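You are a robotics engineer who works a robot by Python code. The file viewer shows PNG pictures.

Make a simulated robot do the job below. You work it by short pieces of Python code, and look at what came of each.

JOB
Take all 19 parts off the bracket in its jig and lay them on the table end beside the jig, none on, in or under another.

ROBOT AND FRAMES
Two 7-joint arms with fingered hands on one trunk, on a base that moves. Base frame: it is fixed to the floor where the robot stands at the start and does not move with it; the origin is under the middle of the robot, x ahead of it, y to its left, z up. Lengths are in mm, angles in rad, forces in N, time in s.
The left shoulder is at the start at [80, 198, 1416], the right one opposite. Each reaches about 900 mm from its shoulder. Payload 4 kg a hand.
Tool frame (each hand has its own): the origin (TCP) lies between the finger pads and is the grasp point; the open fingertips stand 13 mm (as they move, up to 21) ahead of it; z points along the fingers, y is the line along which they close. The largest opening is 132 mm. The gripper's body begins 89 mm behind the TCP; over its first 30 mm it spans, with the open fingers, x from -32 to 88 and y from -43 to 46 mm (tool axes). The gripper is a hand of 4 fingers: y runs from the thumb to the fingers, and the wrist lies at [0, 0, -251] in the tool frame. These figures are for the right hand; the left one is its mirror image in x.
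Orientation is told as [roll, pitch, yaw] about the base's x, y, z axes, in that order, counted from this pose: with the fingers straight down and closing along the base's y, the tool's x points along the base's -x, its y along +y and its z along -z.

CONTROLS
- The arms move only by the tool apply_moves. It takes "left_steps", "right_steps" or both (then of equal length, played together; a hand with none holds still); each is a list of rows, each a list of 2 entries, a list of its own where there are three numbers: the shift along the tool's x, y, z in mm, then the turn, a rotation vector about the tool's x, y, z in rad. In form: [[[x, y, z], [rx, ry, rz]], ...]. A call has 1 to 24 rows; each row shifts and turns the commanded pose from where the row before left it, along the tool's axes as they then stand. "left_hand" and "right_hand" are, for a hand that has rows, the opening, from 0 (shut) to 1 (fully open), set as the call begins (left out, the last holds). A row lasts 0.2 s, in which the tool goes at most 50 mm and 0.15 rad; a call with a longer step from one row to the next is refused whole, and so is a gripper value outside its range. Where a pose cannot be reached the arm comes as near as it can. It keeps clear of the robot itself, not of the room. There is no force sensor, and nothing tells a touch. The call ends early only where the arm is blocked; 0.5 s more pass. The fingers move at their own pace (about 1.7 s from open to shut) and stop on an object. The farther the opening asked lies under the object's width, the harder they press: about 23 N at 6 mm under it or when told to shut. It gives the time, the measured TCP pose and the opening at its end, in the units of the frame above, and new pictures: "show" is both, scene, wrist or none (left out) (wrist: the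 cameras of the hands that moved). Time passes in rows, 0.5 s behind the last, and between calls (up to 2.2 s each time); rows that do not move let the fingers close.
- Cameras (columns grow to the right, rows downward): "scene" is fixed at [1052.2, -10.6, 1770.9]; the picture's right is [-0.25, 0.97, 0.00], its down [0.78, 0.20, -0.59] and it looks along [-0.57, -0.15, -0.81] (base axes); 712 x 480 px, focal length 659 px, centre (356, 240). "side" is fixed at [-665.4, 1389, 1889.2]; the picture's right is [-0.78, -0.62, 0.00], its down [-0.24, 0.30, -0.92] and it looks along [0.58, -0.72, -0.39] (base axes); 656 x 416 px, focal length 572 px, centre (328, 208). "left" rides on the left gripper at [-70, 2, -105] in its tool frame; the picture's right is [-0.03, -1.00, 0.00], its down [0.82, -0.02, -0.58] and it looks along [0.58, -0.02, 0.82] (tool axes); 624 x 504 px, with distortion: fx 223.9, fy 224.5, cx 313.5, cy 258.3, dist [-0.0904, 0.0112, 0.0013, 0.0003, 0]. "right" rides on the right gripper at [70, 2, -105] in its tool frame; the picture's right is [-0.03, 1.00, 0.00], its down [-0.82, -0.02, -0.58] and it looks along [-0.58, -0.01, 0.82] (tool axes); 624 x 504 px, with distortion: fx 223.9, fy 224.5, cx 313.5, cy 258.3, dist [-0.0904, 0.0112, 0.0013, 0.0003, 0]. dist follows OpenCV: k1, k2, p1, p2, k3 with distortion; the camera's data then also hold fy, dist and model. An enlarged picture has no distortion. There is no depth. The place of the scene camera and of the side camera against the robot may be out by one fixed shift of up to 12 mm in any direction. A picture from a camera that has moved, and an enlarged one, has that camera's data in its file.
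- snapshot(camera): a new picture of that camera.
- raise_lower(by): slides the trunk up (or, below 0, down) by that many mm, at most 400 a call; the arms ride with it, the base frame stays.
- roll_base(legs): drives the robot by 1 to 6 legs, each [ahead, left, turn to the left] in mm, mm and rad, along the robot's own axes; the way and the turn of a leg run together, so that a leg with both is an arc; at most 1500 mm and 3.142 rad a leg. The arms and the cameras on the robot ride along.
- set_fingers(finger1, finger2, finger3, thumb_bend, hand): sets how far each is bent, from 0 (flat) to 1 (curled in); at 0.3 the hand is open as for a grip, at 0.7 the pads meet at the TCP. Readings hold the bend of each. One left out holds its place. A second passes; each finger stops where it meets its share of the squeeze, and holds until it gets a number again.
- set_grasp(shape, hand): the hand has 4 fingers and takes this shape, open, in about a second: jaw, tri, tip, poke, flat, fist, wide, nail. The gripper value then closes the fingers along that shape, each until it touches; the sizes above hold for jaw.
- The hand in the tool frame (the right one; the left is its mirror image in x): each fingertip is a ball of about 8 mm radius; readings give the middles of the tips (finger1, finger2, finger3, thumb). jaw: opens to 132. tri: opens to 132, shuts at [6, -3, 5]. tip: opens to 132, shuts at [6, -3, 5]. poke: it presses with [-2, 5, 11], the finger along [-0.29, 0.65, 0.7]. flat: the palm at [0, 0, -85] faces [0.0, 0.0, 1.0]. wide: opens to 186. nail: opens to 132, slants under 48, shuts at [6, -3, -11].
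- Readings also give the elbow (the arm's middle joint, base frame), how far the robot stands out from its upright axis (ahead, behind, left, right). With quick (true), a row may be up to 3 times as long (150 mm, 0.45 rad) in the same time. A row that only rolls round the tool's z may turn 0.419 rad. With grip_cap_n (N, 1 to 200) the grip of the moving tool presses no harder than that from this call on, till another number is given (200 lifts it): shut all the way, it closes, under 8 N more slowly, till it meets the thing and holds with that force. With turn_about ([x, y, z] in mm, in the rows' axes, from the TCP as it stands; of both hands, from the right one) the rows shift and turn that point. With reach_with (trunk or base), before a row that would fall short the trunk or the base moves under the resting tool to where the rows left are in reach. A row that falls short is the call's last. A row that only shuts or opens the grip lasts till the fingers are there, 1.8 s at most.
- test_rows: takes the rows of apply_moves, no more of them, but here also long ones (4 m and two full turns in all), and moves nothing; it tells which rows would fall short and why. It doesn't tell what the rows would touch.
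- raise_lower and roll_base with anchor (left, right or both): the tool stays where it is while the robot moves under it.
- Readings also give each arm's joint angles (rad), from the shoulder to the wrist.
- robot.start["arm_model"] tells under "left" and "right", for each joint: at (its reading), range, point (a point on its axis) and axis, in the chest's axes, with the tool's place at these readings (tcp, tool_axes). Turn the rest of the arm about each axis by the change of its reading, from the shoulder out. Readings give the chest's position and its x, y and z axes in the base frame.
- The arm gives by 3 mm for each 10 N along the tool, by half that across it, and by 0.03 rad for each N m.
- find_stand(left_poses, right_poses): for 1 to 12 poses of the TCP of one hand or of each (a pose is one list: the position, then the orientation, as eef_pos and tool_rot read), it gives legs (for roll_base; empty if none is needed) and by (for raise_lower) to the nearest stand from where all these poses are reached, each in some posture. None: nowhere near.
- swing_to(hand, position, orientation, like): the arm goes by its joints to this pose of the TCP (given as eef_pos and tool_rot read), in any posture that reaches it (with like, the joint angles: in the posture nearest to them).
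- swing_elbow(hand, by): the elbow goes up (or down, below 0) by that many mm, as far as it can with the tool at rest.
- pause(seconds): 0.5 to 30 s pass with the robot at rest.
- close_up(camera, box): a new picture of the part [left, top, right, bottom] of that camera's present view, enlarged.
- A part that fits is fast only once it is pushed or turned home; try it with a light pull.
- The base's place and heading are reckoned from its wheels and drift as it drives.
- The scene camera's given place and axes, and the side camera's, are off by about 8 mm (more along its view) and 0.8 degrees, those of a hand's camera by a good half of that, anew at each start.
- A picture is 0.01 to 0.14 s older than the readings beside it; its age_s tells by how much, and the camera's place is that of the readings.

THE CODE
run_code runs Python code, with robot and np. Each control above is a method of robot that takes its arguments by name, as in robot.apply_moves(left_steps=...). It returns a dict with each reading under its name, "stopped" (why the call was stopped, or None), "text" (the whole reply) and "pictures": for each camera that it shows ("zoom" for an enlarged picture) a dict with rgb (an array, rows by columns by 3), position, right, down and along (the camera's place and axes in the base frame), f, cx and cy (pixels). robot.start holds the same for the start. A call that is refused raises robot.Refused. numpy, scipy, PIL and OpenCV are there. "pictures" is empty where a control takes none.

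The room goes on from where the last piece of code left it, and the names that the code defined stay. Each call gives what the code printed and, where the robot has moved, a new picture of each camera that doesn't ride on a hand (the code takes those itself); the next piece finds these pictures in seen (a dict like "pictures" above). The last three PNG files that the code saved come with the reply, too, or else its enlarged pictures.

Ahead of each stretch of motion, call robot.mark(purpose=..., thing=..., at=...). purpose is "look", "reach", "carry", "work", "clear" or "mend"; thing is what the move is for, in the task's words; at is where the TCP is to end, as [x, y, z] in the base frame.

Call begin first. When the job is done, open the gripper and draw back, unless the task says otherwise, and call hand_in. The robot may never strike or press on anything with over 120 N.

Request:
begin()

```text
The code runs in /workdir/runs/start0.
time_s: 0.0
left_eef_pos: [627.1, 104.7, 1094.0]
left_tool_rot: [0.0, 0.0, 0.001]
left_grip_width: 131.8
left_shape: jaw
left_bend: [0.3, 0.3, 0.3, 0.3]
left_fingertips: [[-17.5, 74.1, 4.5], [18.5, 74.3, 5.5], [17.4, -73.8, 4.3], [-18.0, -75.2, 5.0]]
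left_joint angles: [-0.168, 0.545, 0.717, 0.728, 2.049, 2.635, -2.496]
left_elbow: [334.5, 152.6, 1256.5]
right_eef_pos: [374.7, -263.3, 997.3]
right_tool_rot: [0.002, 0.002, 0.0]
right_grip_width: 131.7
right_shape: jaw
right_bend: [0.3, 0.3, 0.3, 0.3]
right_fingertips: [[17.2, 74.4, 5.0], [-18.6, 74.1, 5.6], [-18.4, -73.9, 3.7], [17.4, -73.6, 5.0]]
right_joint angles: [0.223, -0.696, 1.218, 1.47, 2.044, 2.641, 0.251]
right_elbow: [87.4, -200.7, 1158.8]
trunk travel left (down, up): [-825.0, 15.0]
robot x, y, heading: [-1.0, -2.0, -0.001]
stands out: [721.0, 275.0, 275.0, 347.0]
chest position: [3.7, -0.7, 1414.9]
chest axes: [[1.0, 0.0, -0.0023], [0.0, 1.0, 0.0004], [0.0023, -0.0004, 1.0]]
at 0 s; pictures: scene, side
```

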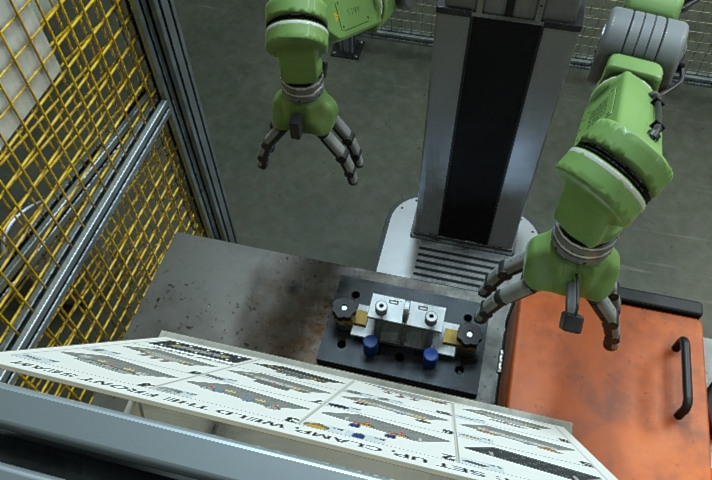

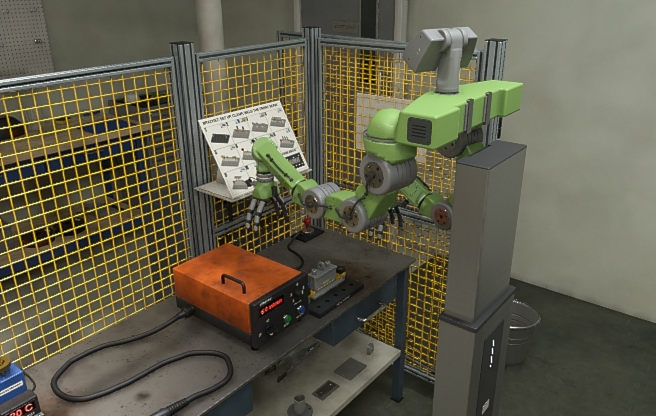

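```python
from PIL import Image
import json
def save(p,name,scale=1):
    im=Image.fromarray(np.asarray(p['rgb']).astype(np.uint8))
    if scale!=1: im=im.resize((int(im.width*scale),int(im.height*scale)),Image.LANCZOS)
    im.save(name)
print(robot.start.keys())
print(robot.start['text'])
z1=robot.close_up(camera='scene',box=[310,270,500,400])['pictures']['zoom']
z2=robot.close_up(camera='side',box=[190,90,320,205])['pictures']['zoom']
z3=robot.close_up(camera='side',box=[275,215,385,325])['pictures']['zoom']
for z in (z1,z2,z3): print({k:(v if k!='rgb' else np.asarray(v).shape) for k,v in z.items()})
save(z1,'a.png');save(z2,'b.png');save(z3,'c.png')
```

```text
dict_keys(['stopped', 'text', 'time_s', 'left_eef_pos', 'left_tool_rot', 'left_grip_width', 'left_shape', 'left_bend', 'left_fingertips', 'left_joint angles', 'left_elbow', 'right_eef_pos', 'right_tool_rot', 'right_grip_width', 'right_shape', 'right_bend', 'right_fingertips', 'right_joint angles', 'right_elbow', 'trunk travel left (down, up)', 'robot x, y, heading', 'stands out', 'chest position', 'chest axes', 'pictures', 'arm_model'])
time_s: 0.0
left_eef_pos: [627.1, 104.7, 1094.0]
left_tool_rot: [0.0, 0.0, 0.001]
left_grip_width: 131.8
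left_shape: jaw
left_bend: [0.3, 0.3, 0.3, 0.3]
left_fingertips: [[-17.5, 74.1, 4.5], [18.5, 74.3, 5.5], [17.4, -73.8, 4.3], [-18.0, -75.2, 5.0]]
left_joint angles: [-0.168, 0.545, 0.717, 0.728, 2.049, 2.635, -2.496]
left_elbow: [334.5, 152.6, 1256.5]
right_eef_pos: [374.7, -263.3, 997.3]
right_tool_rot: [0.002, 0.002, 0.0]
right_grip_width: 131.7
right_shape: jaw
right_bend: [0.3, 0.3, 0.3, 0.3]
right_fingertips: [[17.2, 74.4, 5.0], [-18.6, 74.1, 5.6], [-18.4, -73.9, 3.7], [17.4, -73.6, 5.0]]
right_joint angles: [0.223, -0.696, 1.218, 1.47, 2.044, 2.641, 0.251]
right_elbow: [87.4, -200.7, 1158.8]
trunk travel left (down, up): [-825.0, 15.0]
robot x, y, heading: [-1.0, -2.0, -0.001]
stands out: [721.0, 275.0, 275.0, 347.0]
chest position: [3.7, -0.7, 1414.9]
chest axes: [[1.0, 0.0, -0.0023], [0.0, 1.0, 0.0004], [0.0023, -0.0004, 1.0]]
{'position': array([1052.2,  -10.6, 1770.9]), 'right': array([-0.2483,  0.9687,  0.    ]), 'down': array([ 0.7842,  0.201 , -0.587 ]), 'along': array([-0.5687, -0.1458, -0.8096]), 'f': 2434.7, 'cx': 175.1, 'cy': -110.8, 'age_s': 0.026, 'rgb': (480, 712, 3)}
{'position': array([-665.4, 1389. , 1889.2]), 'right': array([-0.7819, -0.6234,  0.    ]), 'down': array([-0.2406,  0.3017, -0.9226]), 'along': array([ 0.5752, -0.7213, -0.3859]), 'f': 2067.2, 'cx': 592.1, 'cy': 426.9, 'age_s': 0.033, 'rgb': (416, 656, 3)}
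{'position': array([-665.4, 1389. , 1889.2]), 'right': array([-0.7819, -0.6234,  0.    ]), 'down': array([-0.2406,  0.3017, -0.9226]), 'along': array([ 0.5752, -0.7213, -0.3859]), 'f': 2161.2, 'cx': 320.4, 'cy': -26.5, 'age_s': 0.033, 'rgb': (416, 656, 3)}
at 0 s; pictures: a.png, b.png, c.png
```

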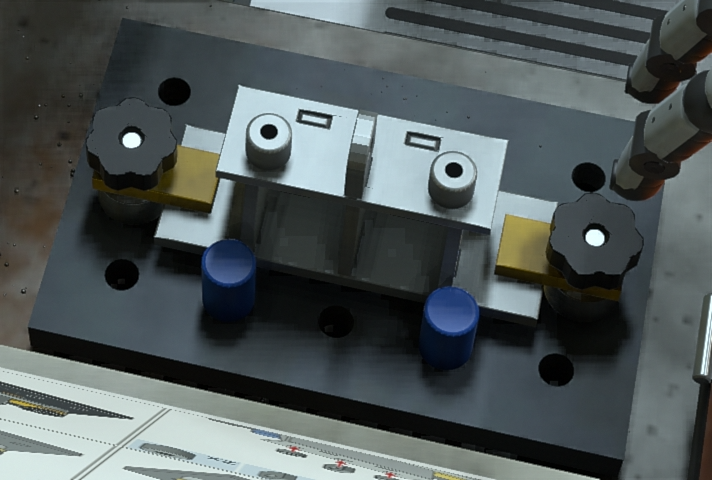

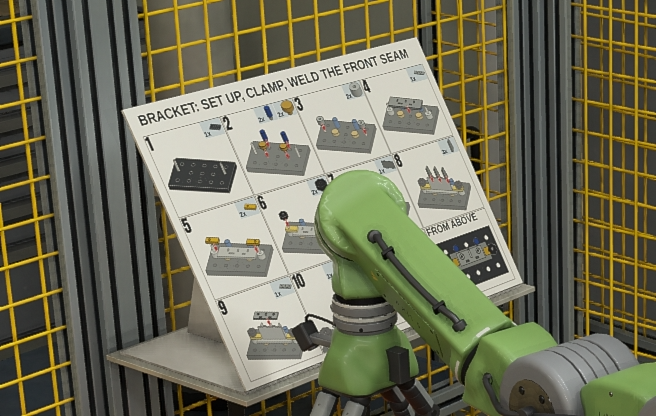

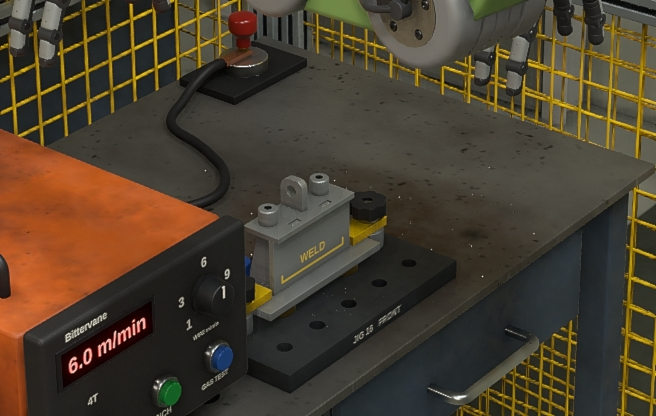

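```python
z1=robot.close_up(camera='side',box=[200,105,270,160])['pictures']['zoom']
z2=robot.close_up(camera='side',box=[245,100,315,155])['pictures']['zoom']
z3=robot.close_up(camera='side',box=[205,145,275,200])['pictures']['zoom']
save(z1,'a.png',1.6);save(z2,'b.png',1.6);save(z3,'c.png',1.6)
```

```text
at 0 s; pictures: a.png, b.png, c.png
```

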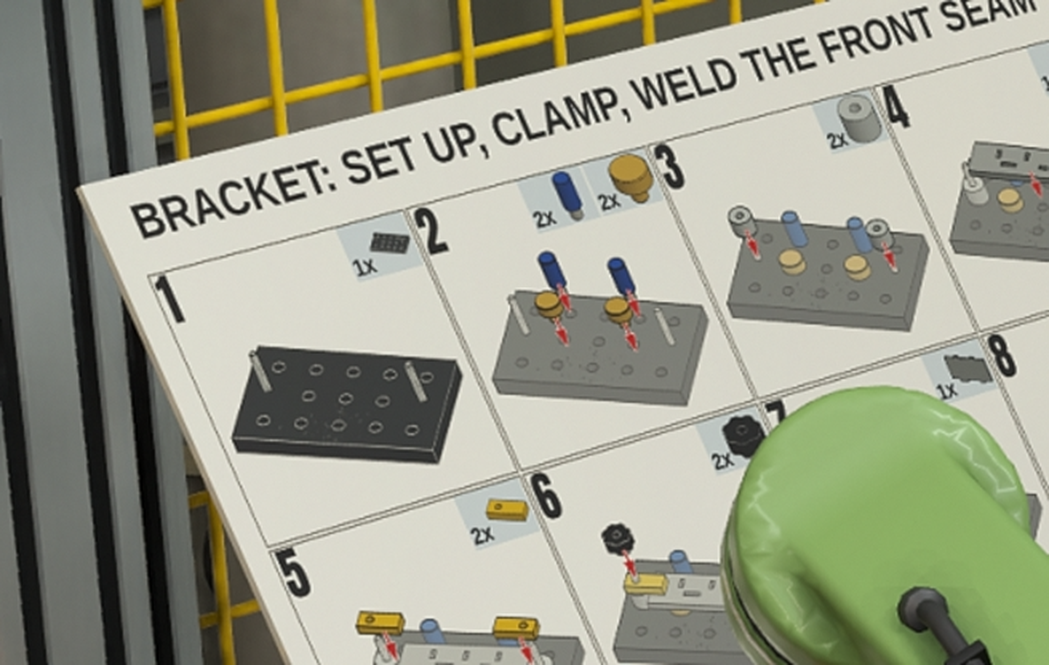

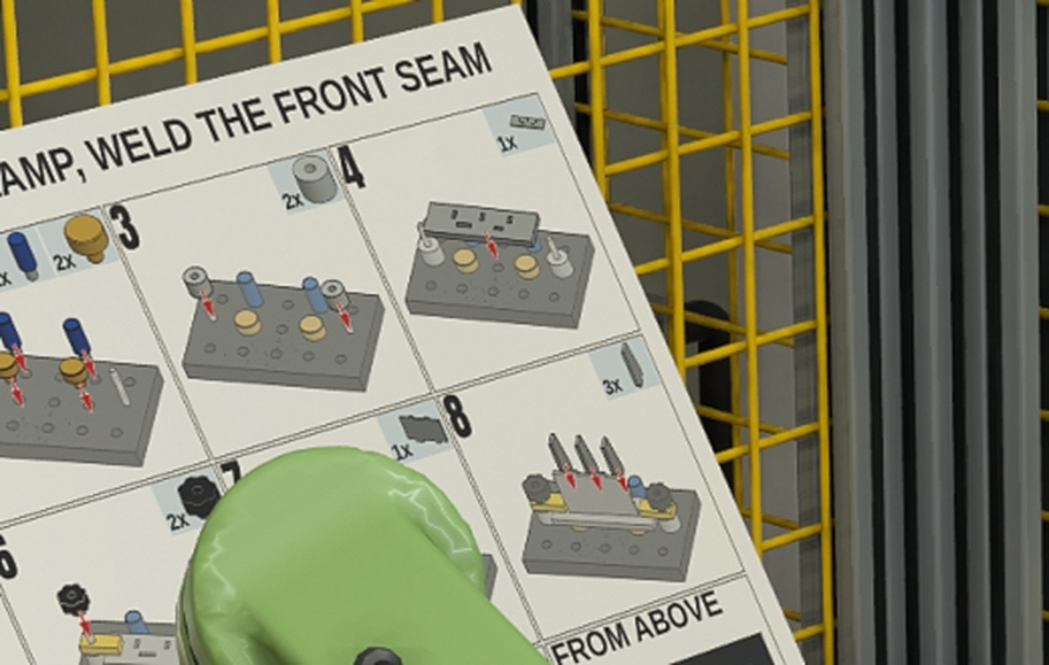

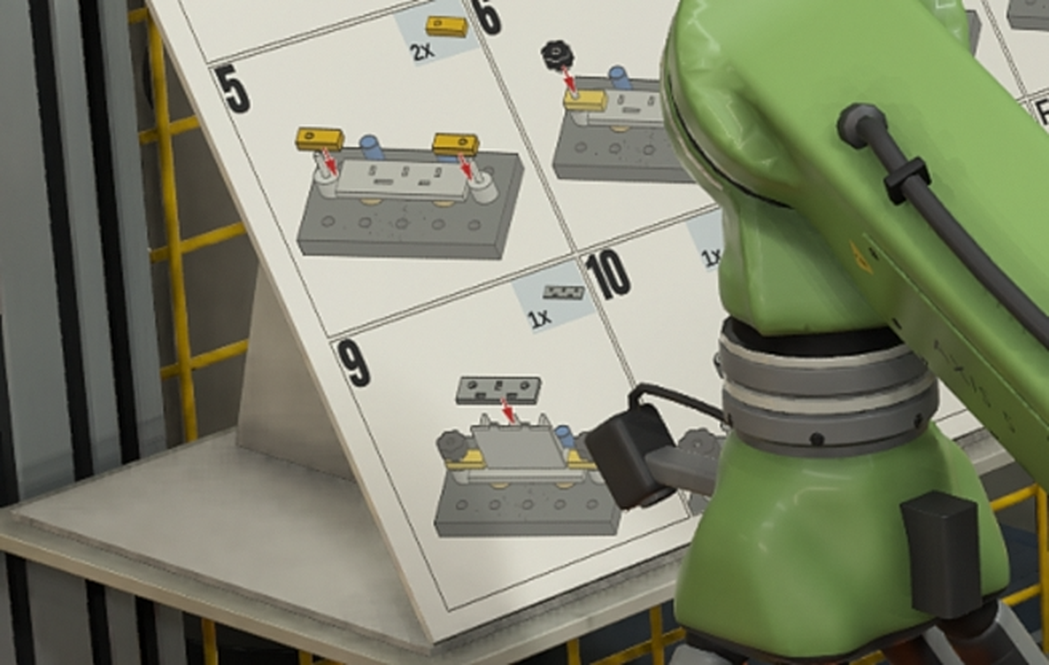

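```python
L=robot.snapshot(camera='left')['pictures']['left']
R=robot.snapshot(camera='right')['pictures']['right']
z1=robot.close_up(camera='scene',box=[0,320,712,480])['pictures']['zoom']
for z in (L,R,z1): print({k:(v if k!='rgb' else np.asarray(v).shape) for k,v in z.items()})
save(L,'a.png',1.6);save(R,'b.png',1.6);save(z1,'c.png',1.6)
```

```text
{'position': array([ 696.4,  106.1, 1199. ]), 'right': array([ 2.710e-02, -9.997e-01,  1.000e-04]), 'down': array([-0.8155, -0.022 ,  0.5782]), 'along': array([-0.578 , -0.0157, -0.8159]), 'f': 223.9, 'cx': 313.5, 'cy': 258.3, 'fy': 224.5, 'dist': array([-0.0904,  0.0112,  0.0013,  0.0003,  0.    ]), 'model': 'radial', 'age_s': 0.04, 'rgb': (504, 624, 3)}
{'position': array([ 304.8, -262.2, 1103.4]), 'right': array([0.0252, 0.9997, 0.    ]), 'down': array([ 0.8162, -0.0206,  0.5774]), 'along': array([ 0.5772, -0.0144, -0.8164]), 'f': 223.9, 'cx': 313.5, 'cy': 258.3, 'fy': 224.5, 'dist': array([-0.0904,  0.0112,  0.0013,  0.0003,  0.    ]), 'model': 'radial', 'age_s': 0.038, 'rgb': (504, 624, 3)}
{'position': array([1052.2,  -10.6, 1770.9]), 'right': array([-0.2483,  0.9687,  0.    ]), 'down': array([ 0.7842,  0.201 , -0.587 ]), 'along': array([-0.5687, -0.1458, -0.8096]), 'f': 659.4, 'cx': 356.0, 'cy': 240.0, 'age_s': 0.026, 'rgb': (480, 712, 3)}
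at 0 s; pictures: a.png, b.png, c.png
```

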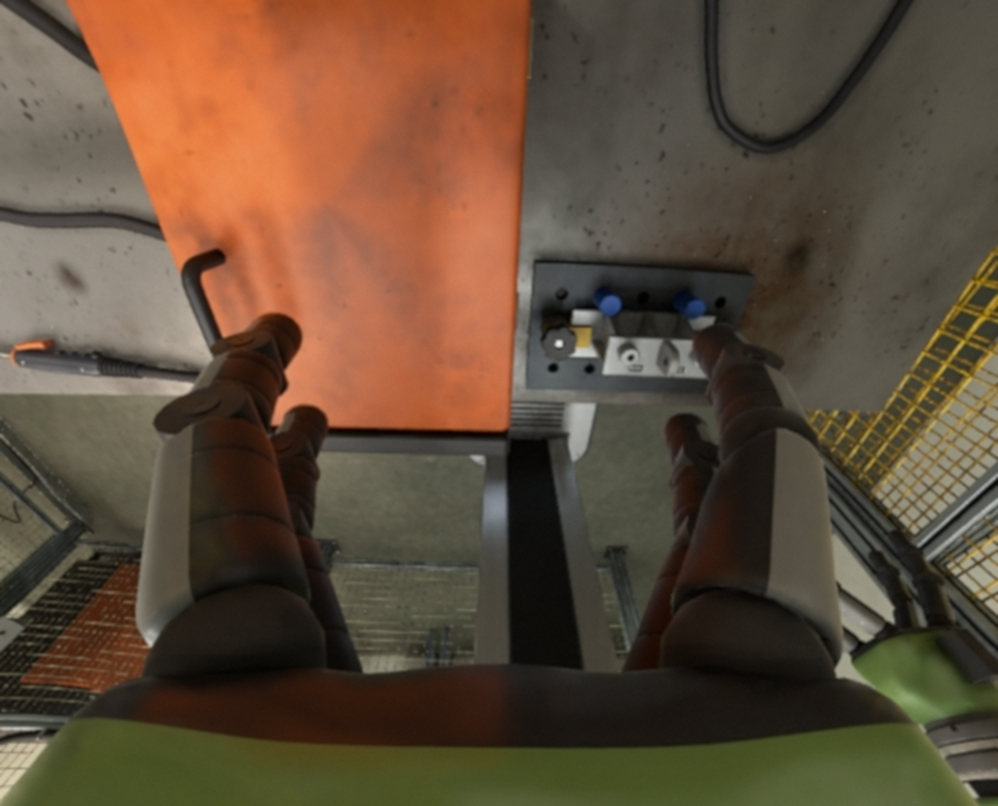

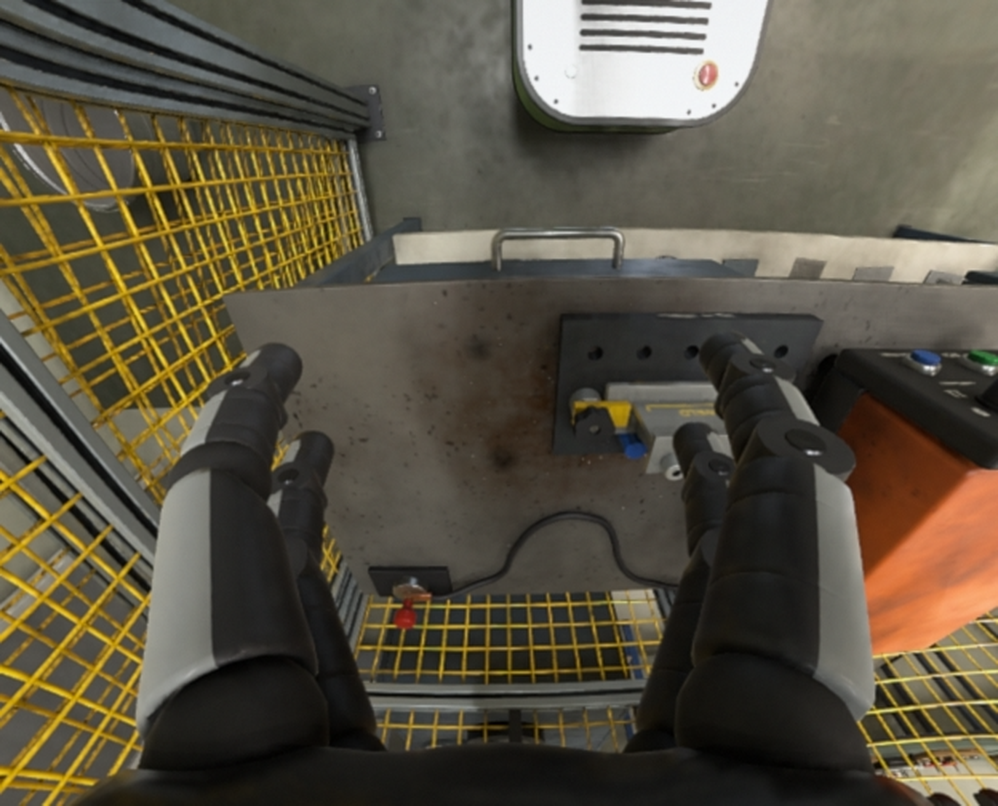

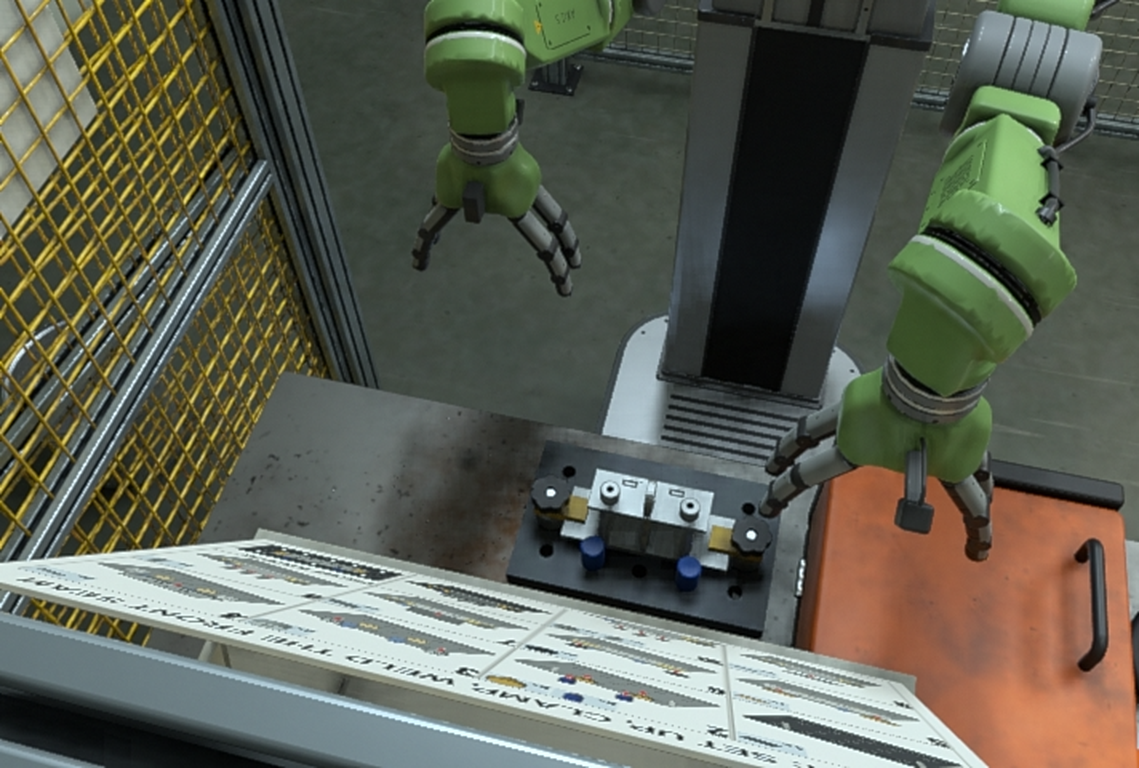

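```python
def cu(cam,box): return robot.close_up(camera=cam,box=box)['pictures']['zoom']
S1=cu('scene',[315,275,425,355]); S2=cu('scene',[395,295,505,375]); D1=cu('side',[290,245,375,320])
for z in (S1,S2,D1): print({k:(v if k!='rgb' else np.asarray(v).shape) for k,v in z.items()})
save(S1,'a.png',1.6);save(S2,'b.png',1.6);save(D1,'c.png',1.8)
```

```text
{'position': array([1052.2,  -10.6, 1770.9]), 'right': array([-0.2483,  0.9687,  0.    ]), 'down': array([ 0.7842,  0.201 , -0.587 ]), 'along': array([-0.5687, -0.1458, -0.8096]), 'f': 3956.4, 'cx': 272.0, 'cy': -210.0, 'age_s': 0.026, 'rgb': (480, 712, 3)}
{'position': array([1052.2,  -10.6, 1770.9]), 'right': array([-0.2483,  0.9687,  0.    ]), 'down': array([ 0.7842,  0.201 , -0.587 ]), 'along': array([-0.5687, -0.1458, -0.8096]), 'f': 3956.4, 'cx': -208.0, 'cy': -330.0, 'age_s': 0.026, 'rgb': (480, 712, 3)}
{'position': array([-665.4, 1389. , 1889.2]), 'right': array([-0.7819, -0.6234,  0.    ]), 'down': array([-0.2406,  0.3017, -0.9226]), 'along': array([ 0.5752, -0.7213, -0.3859]), 'f': 3169.8, 'cx': 303.0, 'cy': -205.2, 'age_s': 0.033, 'rgb': (416, 656, 3)}
at 0 s; pictures: a.png, b.png, c.png
```

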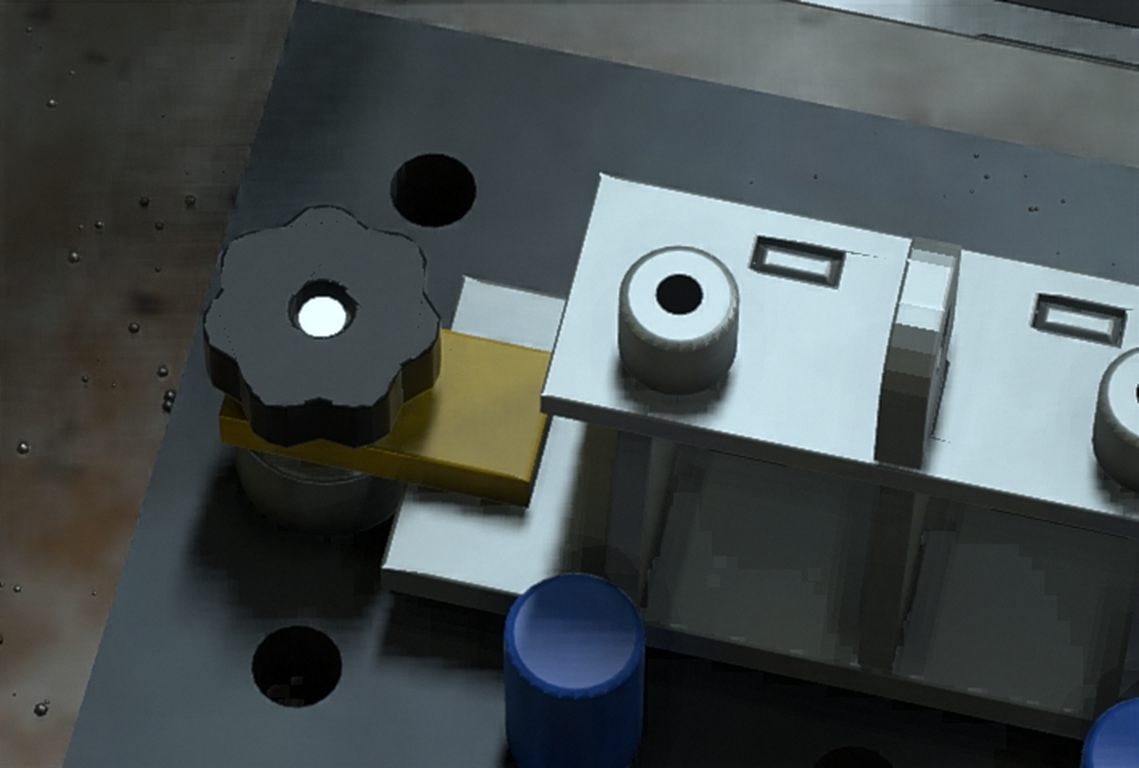

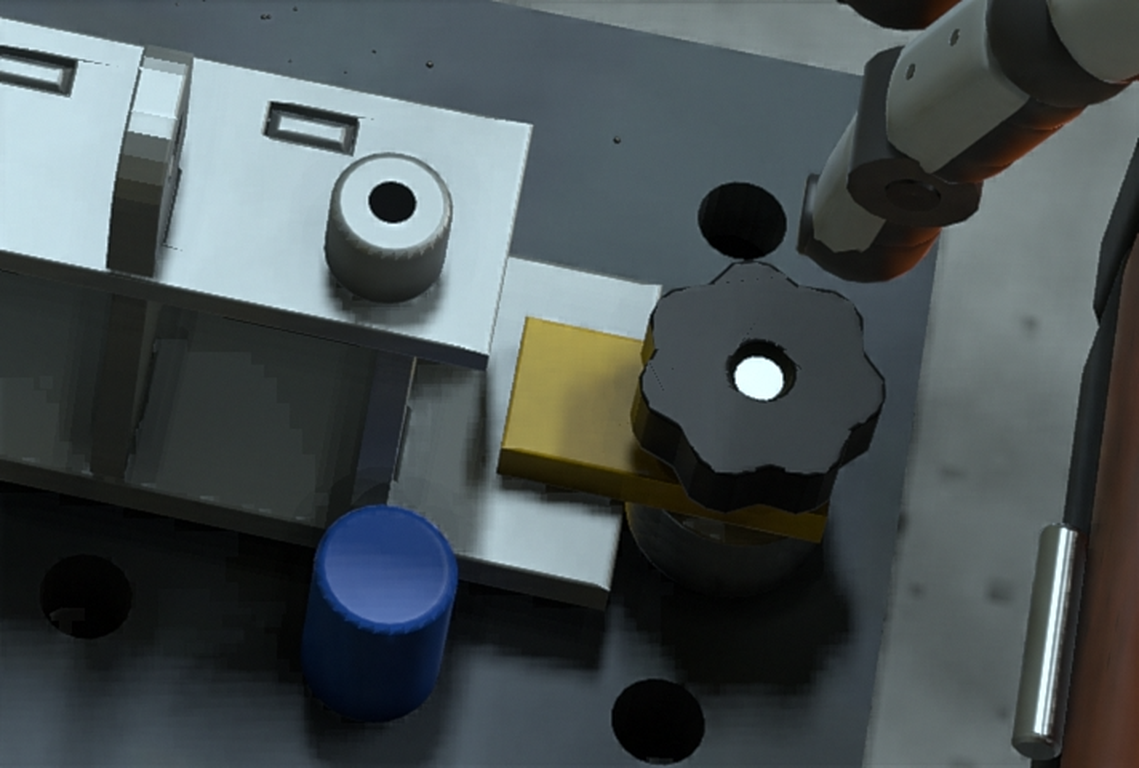

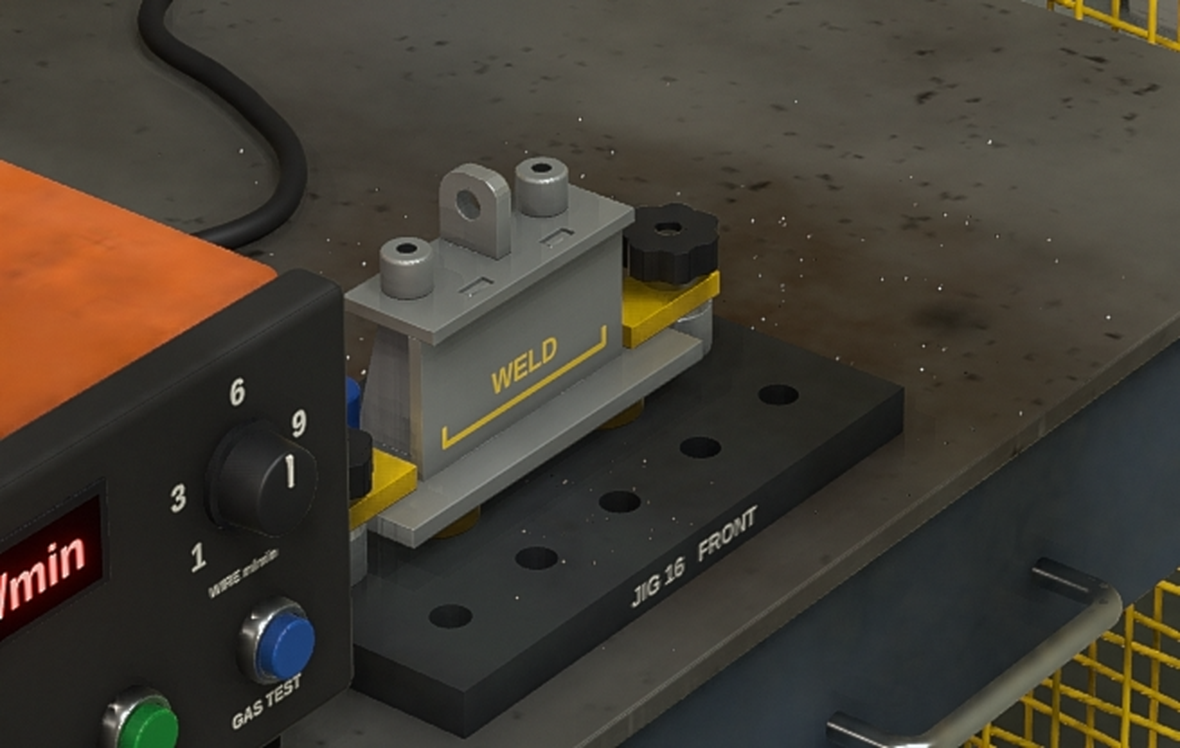

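```python
L1=cu('left',[320,150,480,260]); R1=cu('right',[335,185,525,310]); 
for z in (L1,R1): print({k:(v if k!='rgb' else np.asarray(v).shape) for k,v in z.items()})
save(L1,'a.png',1.8);save(R1,'b.png',1.8)
```

```text
{'position': array([ 696.4,  106.1, 1199. ]), 'right': array([ 2.710e-02, -9.997e-01,  1.000e-04]), 'down': array([-0.8155, -0.022 ,  0.5782]), 'along': array([-0.578 , -0.0157, -0.8159]), 'f': 805.8, 'cx': -23.4, 'cy': 458.8, 'age_s': 0.04, 'rgb': (503, 624, 3)}
{'position': array([ 304.8, -262.2, 1103.4]), 'right': array([0.0252, 0.9997, 0.    ]), 'down': array([ 0.8162, -0.0206,  0.5774]), 'along': array([ 0.5772, -0.0144, -0.8164]), 'f': 659.8, 'cx': -63.6, 'cy': 288.3, 'age_s': 0.038, 'rgb': (503, 624, 3)}
at 0 s; pictures: a.png, b.png
```

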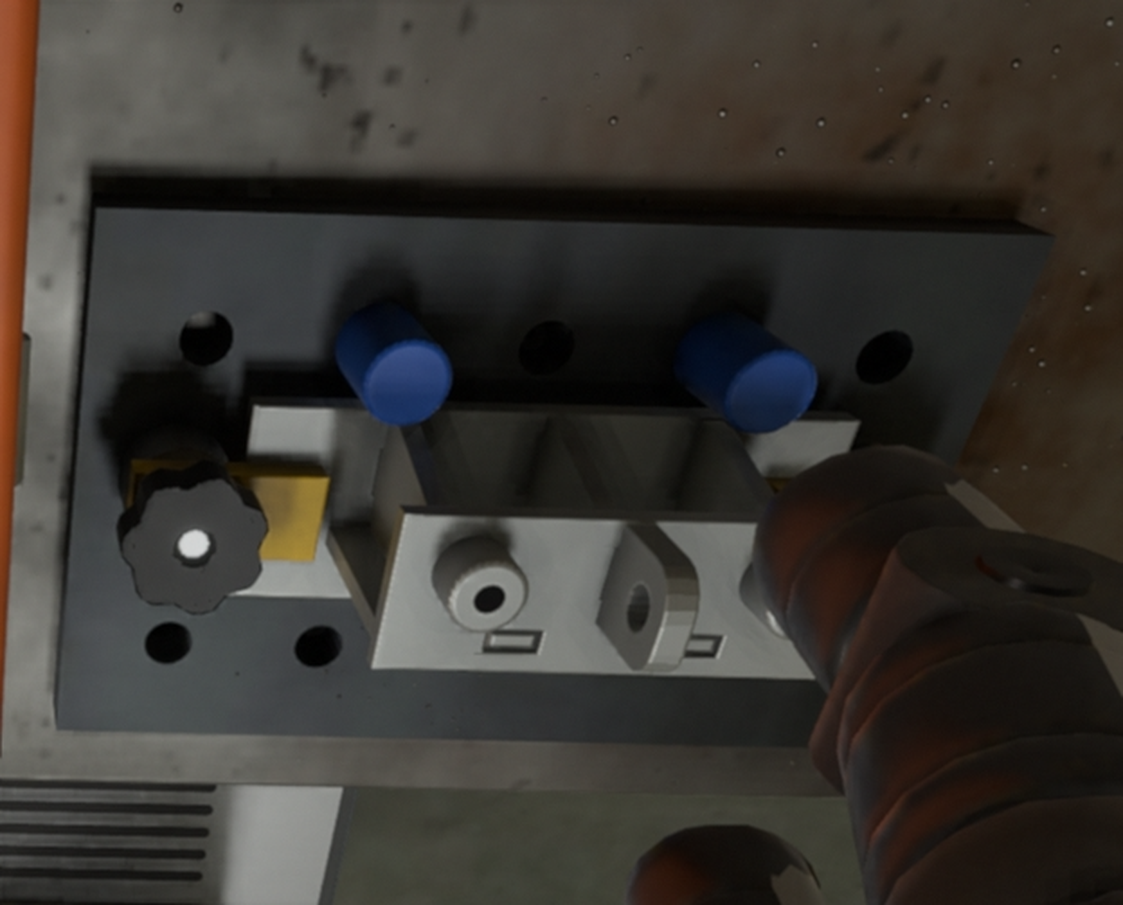

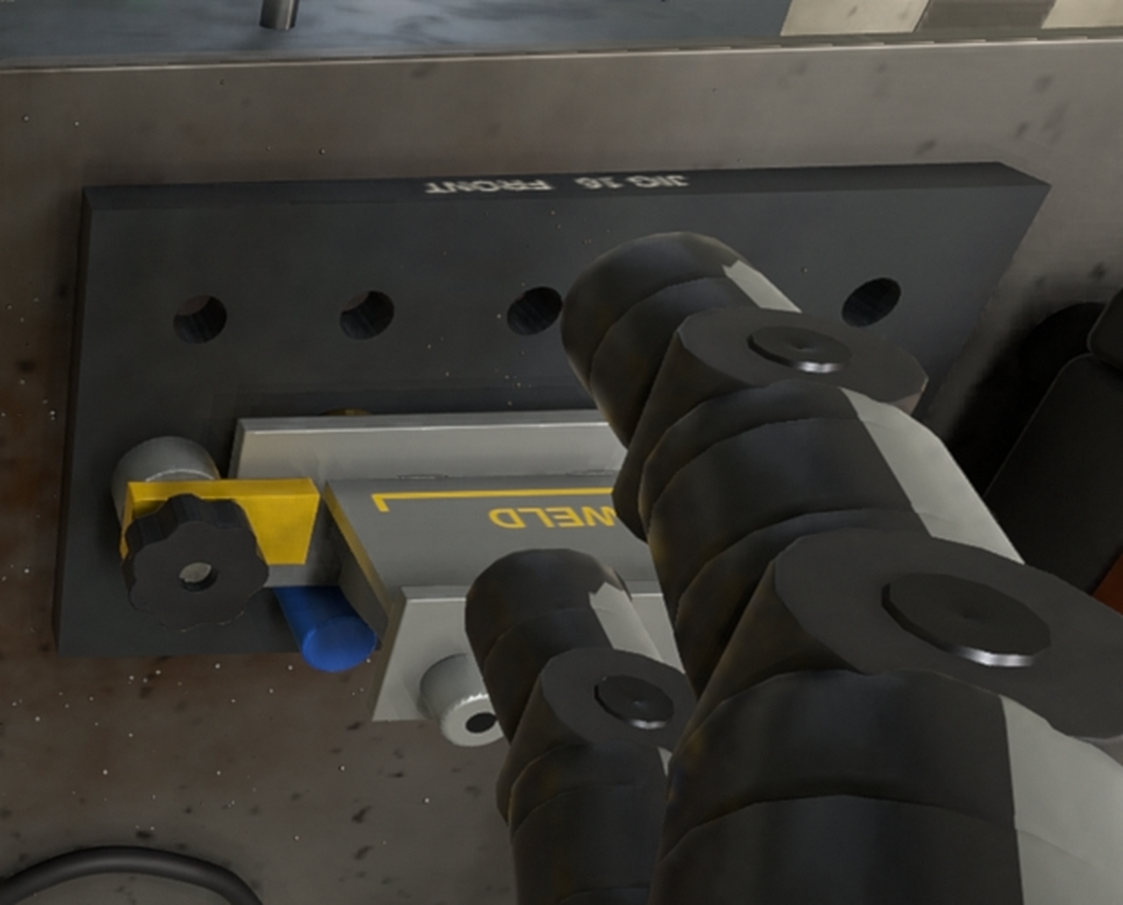

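```python
from scipy.spatial.transform import Rotation as Rot
from scipy.optimize import least_squares
import cv2
np.set_printoptions(precision=1,suppress=True,linewidth=160)
CAMS=['scene','side','left','right']
corr={c:np.zeros(6) for c in CAMS}
def campose(p,cam,cr=None):
    cr=corr[cam] if cr is None else cr
    R=np.array([p['right'],p['down'],p['along']],float).T
    u,_,vt=np.linalg.svd(R);R=u@vt
    return np.array(p['position'],float)+R@cr[:3], R@Rot.from_rotvec(cr[3:]).as_matrix()
def proj(p,cam,X,cr=None):
    C,R=campose(p,cam,cr); Xc=(np.atleast_2d(X)-C)@R
    x=Xc[:,0]/Xc[:,2];y=Xc[:,1]/Xc[:,2]
    if 'dist' in p:
        k1,k2,p1,p2,k3=p['dist'];r2=x*x+y*y;d=1+k1*r2+k2*r2*r2+k3*r2**3
        x,y=x*d+2*p1*x*y+p2*(r2+2*x*x),y*d+p1*(r2+2*y*y)+2*p2*x*y
    return np.c_[p['f']*x+p['cx'],p.get('fy',p['f'])*y+p['cy']]
def ray(p,cam,uv):
    C,R=campose(p,cam)
    if 'dist' in p:
        K=np.array([[p['f'],0,p['cx']],[0,p['fy'],p['cy']],[0,0,1]])
        x,y=cv2.undistortPoints(np.array([[uv]],float),K,np.array(p['dist']))[0,0]
    else: x=(uv[0]-p['cx'])/p['f'];y=(uv[1]-p['cy'])/p['f']
    d=R@np.array([x,y,1]);return C,d/np.linalg.norm(d)
def onz(p,cam,uv,z,s=1):
    C,d=ray(p,cam,np.array(uv)/s);return C+d*(z-C[2])/d[2]
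def tri(rs):
    A=np.zeros((3,3));b=np.zeros(3)
    for C,d in rs: M=np.eye(3)-np.outer(d,d);A+=M;b+=M@C
    return np.linalg.solve(A,b)
PIC={'S1':(S1,'scene',1.6),'S2':(S2,'scene',1.6),'D1':(D1,'side',1.8),'L1':(L1,'left',1.8),'R1':(R1,'right',1.8)}
OBS={
'TPfr':{'S1':(601,175),'D1':(633,210),'R1':(402,600)},
'TPbr':{'S1':(541,396),'R1':(372,720)},
'TPfl':{'S2':(531,125),'L1':(371,667),'D1':(434,331)},
'TPbl':{'S2':(488,355),'L1':(404,513),'D1':(346,296)},
'bossR':{'S1':(679,294),'D1':(542,167),'R1':(481,722)},
'bossL':{'S2':(392,202),'D1':(406,248),'L1':(489,598)},
'studR':{'S1':(322,317),'R1':(196,573)},
'studL':{'S2':(759,378),'L1':(194,544)},
'H1':{'S1':(433,189),'D1':(778,395),'R1':(200,319)},
'H2':{'D1':(700,447),'R1':(367,314)},
'H3':{'D1':(619,501),'R1':(535,311)},
'H4':{'D1':(536,558),'L1':(318,646)},
'H5':{'D1':(450,616),'R1':(871,302),'L1':(168,642),'S2':(742,219)},
'B1':{'S1':(296,666),'L1':(884,356)},
'B3':{'S2':(86,596),'L1':(546,347)},
'B5':{'S2':(658,720),'L1':(206,338)},
'Jfr':{'D1':(904,386),'R1':(91,208)},
'Jfl':{'D1':(464,692),'R1':(1050,185),'L1':(57,728)},
'Jbr':{'L1':(1054,236),'R1':(58,654)},
'Jfl0':{'D1':(464,738),'R1':(999,162)},
'Jfr0':{'D1':(904,431),'R1':(84,187)},
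'pinR':{'S1':(574,634),'L1':(769,390),'R1':(338,642)},
'pinL':{'S2':(386,569),'L1':(406,382)},
'BPbl':{'S2':(610,590),'L1':(252,405)},
'BPbr':{'S1':(383,569),'L1':(859,421)},
'BPfr':{'S1':(465,277),'D1':(702,340),'R1':(243,432)},
'BPfl':{'S2':(661,286),'D1':(413,528)},
'stR_f':{'R1':(319,491),'D1':(635,323)},
'stL_f':{'S2':(527,317),'L1':(314,561),'D1':(416,464)},
'stL_b':{'S2':(500,448),'L1':(329,476)},
'stR_b':{'S1':(531,481),'R1':(304,564)},
}
def BA(verbose=True,extra=None):
    names=[n for n in OBS if len(OBS[n])>1]
    X0=[tri([ray(PIC[k][0],PIC[k][1],(np.array(uv)+.5)/PIC[k][2]-.5) for k,uv in OBS[n].items()]) for n in names]
    sig={'scene':[8]*3+[.01]*3,'side':[8]*3+[.01]*3,'left':[3]*3+[.006]*3,'right':[3]*3+[.006]*3}
    def res(v,det=False):
        cr={c:v[6*i:6*i+6] for i,c in enumerate(CAMS)};X=v[24:].reshape(-1,3);r=[];D=[]
        for n,x in zip(names,X):
            for k,uv in OBS[n].items():
                p,c,s=PIC[k];e=proj(p,c,x,cr[c])[0]-((np.array(uv)+.5)/s-.5)
                e=e*np.linalg.norm(x-p['position'])/p['f']
                r+=list(e/0.4);D.append((n,k,e))
        for c in CAMS:r+=list(cr[c]/sig[c])
        if extra: r+=list(extra(dict(zip(names,X)),cr))
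        return D if det else np.array(r)
    v=least_squares(res,np.r_[np.concatenate([corr[c] for c in CAMS]),np.ravel(X0)],x_scale=np.r_[([1]*3+[.002]*3)*4,np.ones(3*len(names))],loss='soft_l1',f_scale=2).x
    for i,c in enumerate(CAMS):corr[c]=v[6*i:6*i+6];print(c,corr[c][:3],corr[c][3:]*1000)
    P=dict(zip(names,v[24:].reshape(-1,3)))
    if verbose:
        for n in names:print(n,P[n])
        for n,k,e in res(v,True):
            if np.linalg.norm(e)>0.8:print('res',n,k,e)
    return P
def level(P,cr):
    zs=np.array([P[n][2] for n in ['H1','H2','H3','H4','H5','B1','B3','B5','Jfr','Jfl','Jbr']])
    return (zs-zs.mean())/0.3
P=BA(extra=level)
```

```text
scene [-0.1 -7.9 -4.8] [-5.  -6.7 12.9]
side [  0.8 -10.1  -0.6] [-0.4 -1.6  2.2]
left [ 0.6  1.9 -0.1] [-3.4  0.6 -0.1]
right [ 1.2 -0.5  4.2] [-3.1  0.5  0.8]
TPfr [ 507.6 -130.3  858.3]
TPbr [ 551.2 -129.8  859.3]
TPfl [506.9 -10.8 859. ]
TPbl [550.2 -10.9 858.1]
bossR [ 536.  -110.   875.6]
bossL [536.  -30.4 875.2]
studR [ 525.5 -174.9  823.2]
studL [524.7  34.3 822.5]
H1 [ 467.4 -170.3  773.4]
H2 [ 467.3 -120.3  773.4]
H3 [467.5 -70.2 773.5]
H4 [467.2 -20.5 773.4]
H5 [467.1  29.4 773.4]
B1 [ 567.4 -170.3  773.3]
B3 [567.2 -70.3 773.4]
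B5 [567.   29.4 773.4]
Jfr [ 432.4 -205.6  773.4]
Jfl [432.5  63.9 773.1]
Jbr [ 601.7 -204.9  773.2]
Jfl0 [432.4  64.2 753.8]
Jfr0 [ 432.5 -205.1  754.2]
pinR [ 567.4 -120.3  808. ]
pinL [567.1 -20.4 808. ]
BPbl [554.   17.1 791.8]
BPbr [ 555.  -157.3  793.6]
BPfr [ 495.3 -157.8  793.3]
BPfl [495.1  16.6 793.4]
stR_f [ 510.4 -135.9  804.9]
stL_f [511.9  -5.4 803.7]
stL_b [537.7  -5.6 802.9]
stR_b [ 538.1 -135.1  803.8]
at 0 s; pictures: none, as the robot has not moved
```

```python
for h in ('left','right'):
    m=robot.start['arm_model'][h]
    print(h, m if not isinstance(m,dict) else '')
    if isinstance(m,dict):
        for k,v in m.items(): print(k,v)
SC0=robot.snapshot(camera='scene')['pictures']['scene']; SD0=robot.snapshot(camera='side')['pictures']['side']
D2=cu('side',[165,170,425,345]); S3=cu('scene',[110,210,420,420]); S4=cu('scene',[450,260,712,440])
save(D2,'a.png',2);save(S3,'b.png',1.6);save(S4,'c.png',1.6)
```

```text
left 
at [-0.16773, 0.54542, 0.7182, 0.7271, 2.04937, 2.63475, -2.49512]
range [[-1.8675, 1.8675], [-1.15192, 2.16421], [-0.45379, 1.65806], [0.03491, 2.56563], [-2.86234, 2.86234], [-2.86234, 2.86234], [-3.00197, 3.00197]]
point [[76.6, 198.1, 100.3], [76.8, 198.1, 0.2], [163.0, 183.5, -143.1], [331.6, 154.9, -159.2], [434.0, 137.6, -152.0], [620.6, 106.0, -67.0], [620.9, 105.9, -137.0]]
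axis [[-0.0023, 0.0004, 1.0], [-0.167, -0.986, 0.0], [-0.167, -0.986, 0.0], [-0.167, -0.986, 0.0], [-0.8994, 0.1523, -0.4098], [-0.6938, 0.522, 0.4962], [-0.0046, 0.0015, 1.0]]
slides [False, False, False, False, False, False, False]
tcp [621.8, 105.6, -318.4]
tool_axes [[-1.0, -0.0006, -0.0046], [-0.0006, 1.0, -0.0015], [0.0046, -0.0015, -1.0]]
right 
at [0.22288, -0.69656, 1.21824, 1.47009, 2.0443, 2.64016, 0.25045]
range [[-1.8675, 1.8675], [-1.15192, 2.16421], [-0.45379, 1.65806], [0.03491, 2.56563], [-2.86234, 2.86234], [-2.86234, 2.86234], [-3.00197, 3.00197]]
point [[76.6, -196.9, 100.4], [76.8, -197.0, 0.4], [-28.0, -173.2, -128.7], [84.4, -198.6, -256.1], [185.6, -221.6, -248.8], [370.1, -263.4, -163.6], [370.4, -263.5, -233.6]]
axis [[0.0023, -0.0004, -1.0], [-0.2211, -0.9753, -0.0001], [-0.2211, -0.9753, -0.0001], [-0.2211, -0.9753, -0.0001], [0.8892, -0.2016, 0.4107], [0.8407, 0.2143, -0.4972], [0.0036, -0.0006, -1.0]]
slides [False, False, False, False, False, False, False]
tcp [371.0, -263.6, -414.9]
tool_axes [[-1.0, 0.0, -0.0036], [0.0001, 1.0, -0.0006], [0.0036, -0.0006, -1.0]]
at 0 s; pictures: a.png, b.png, c.png
```

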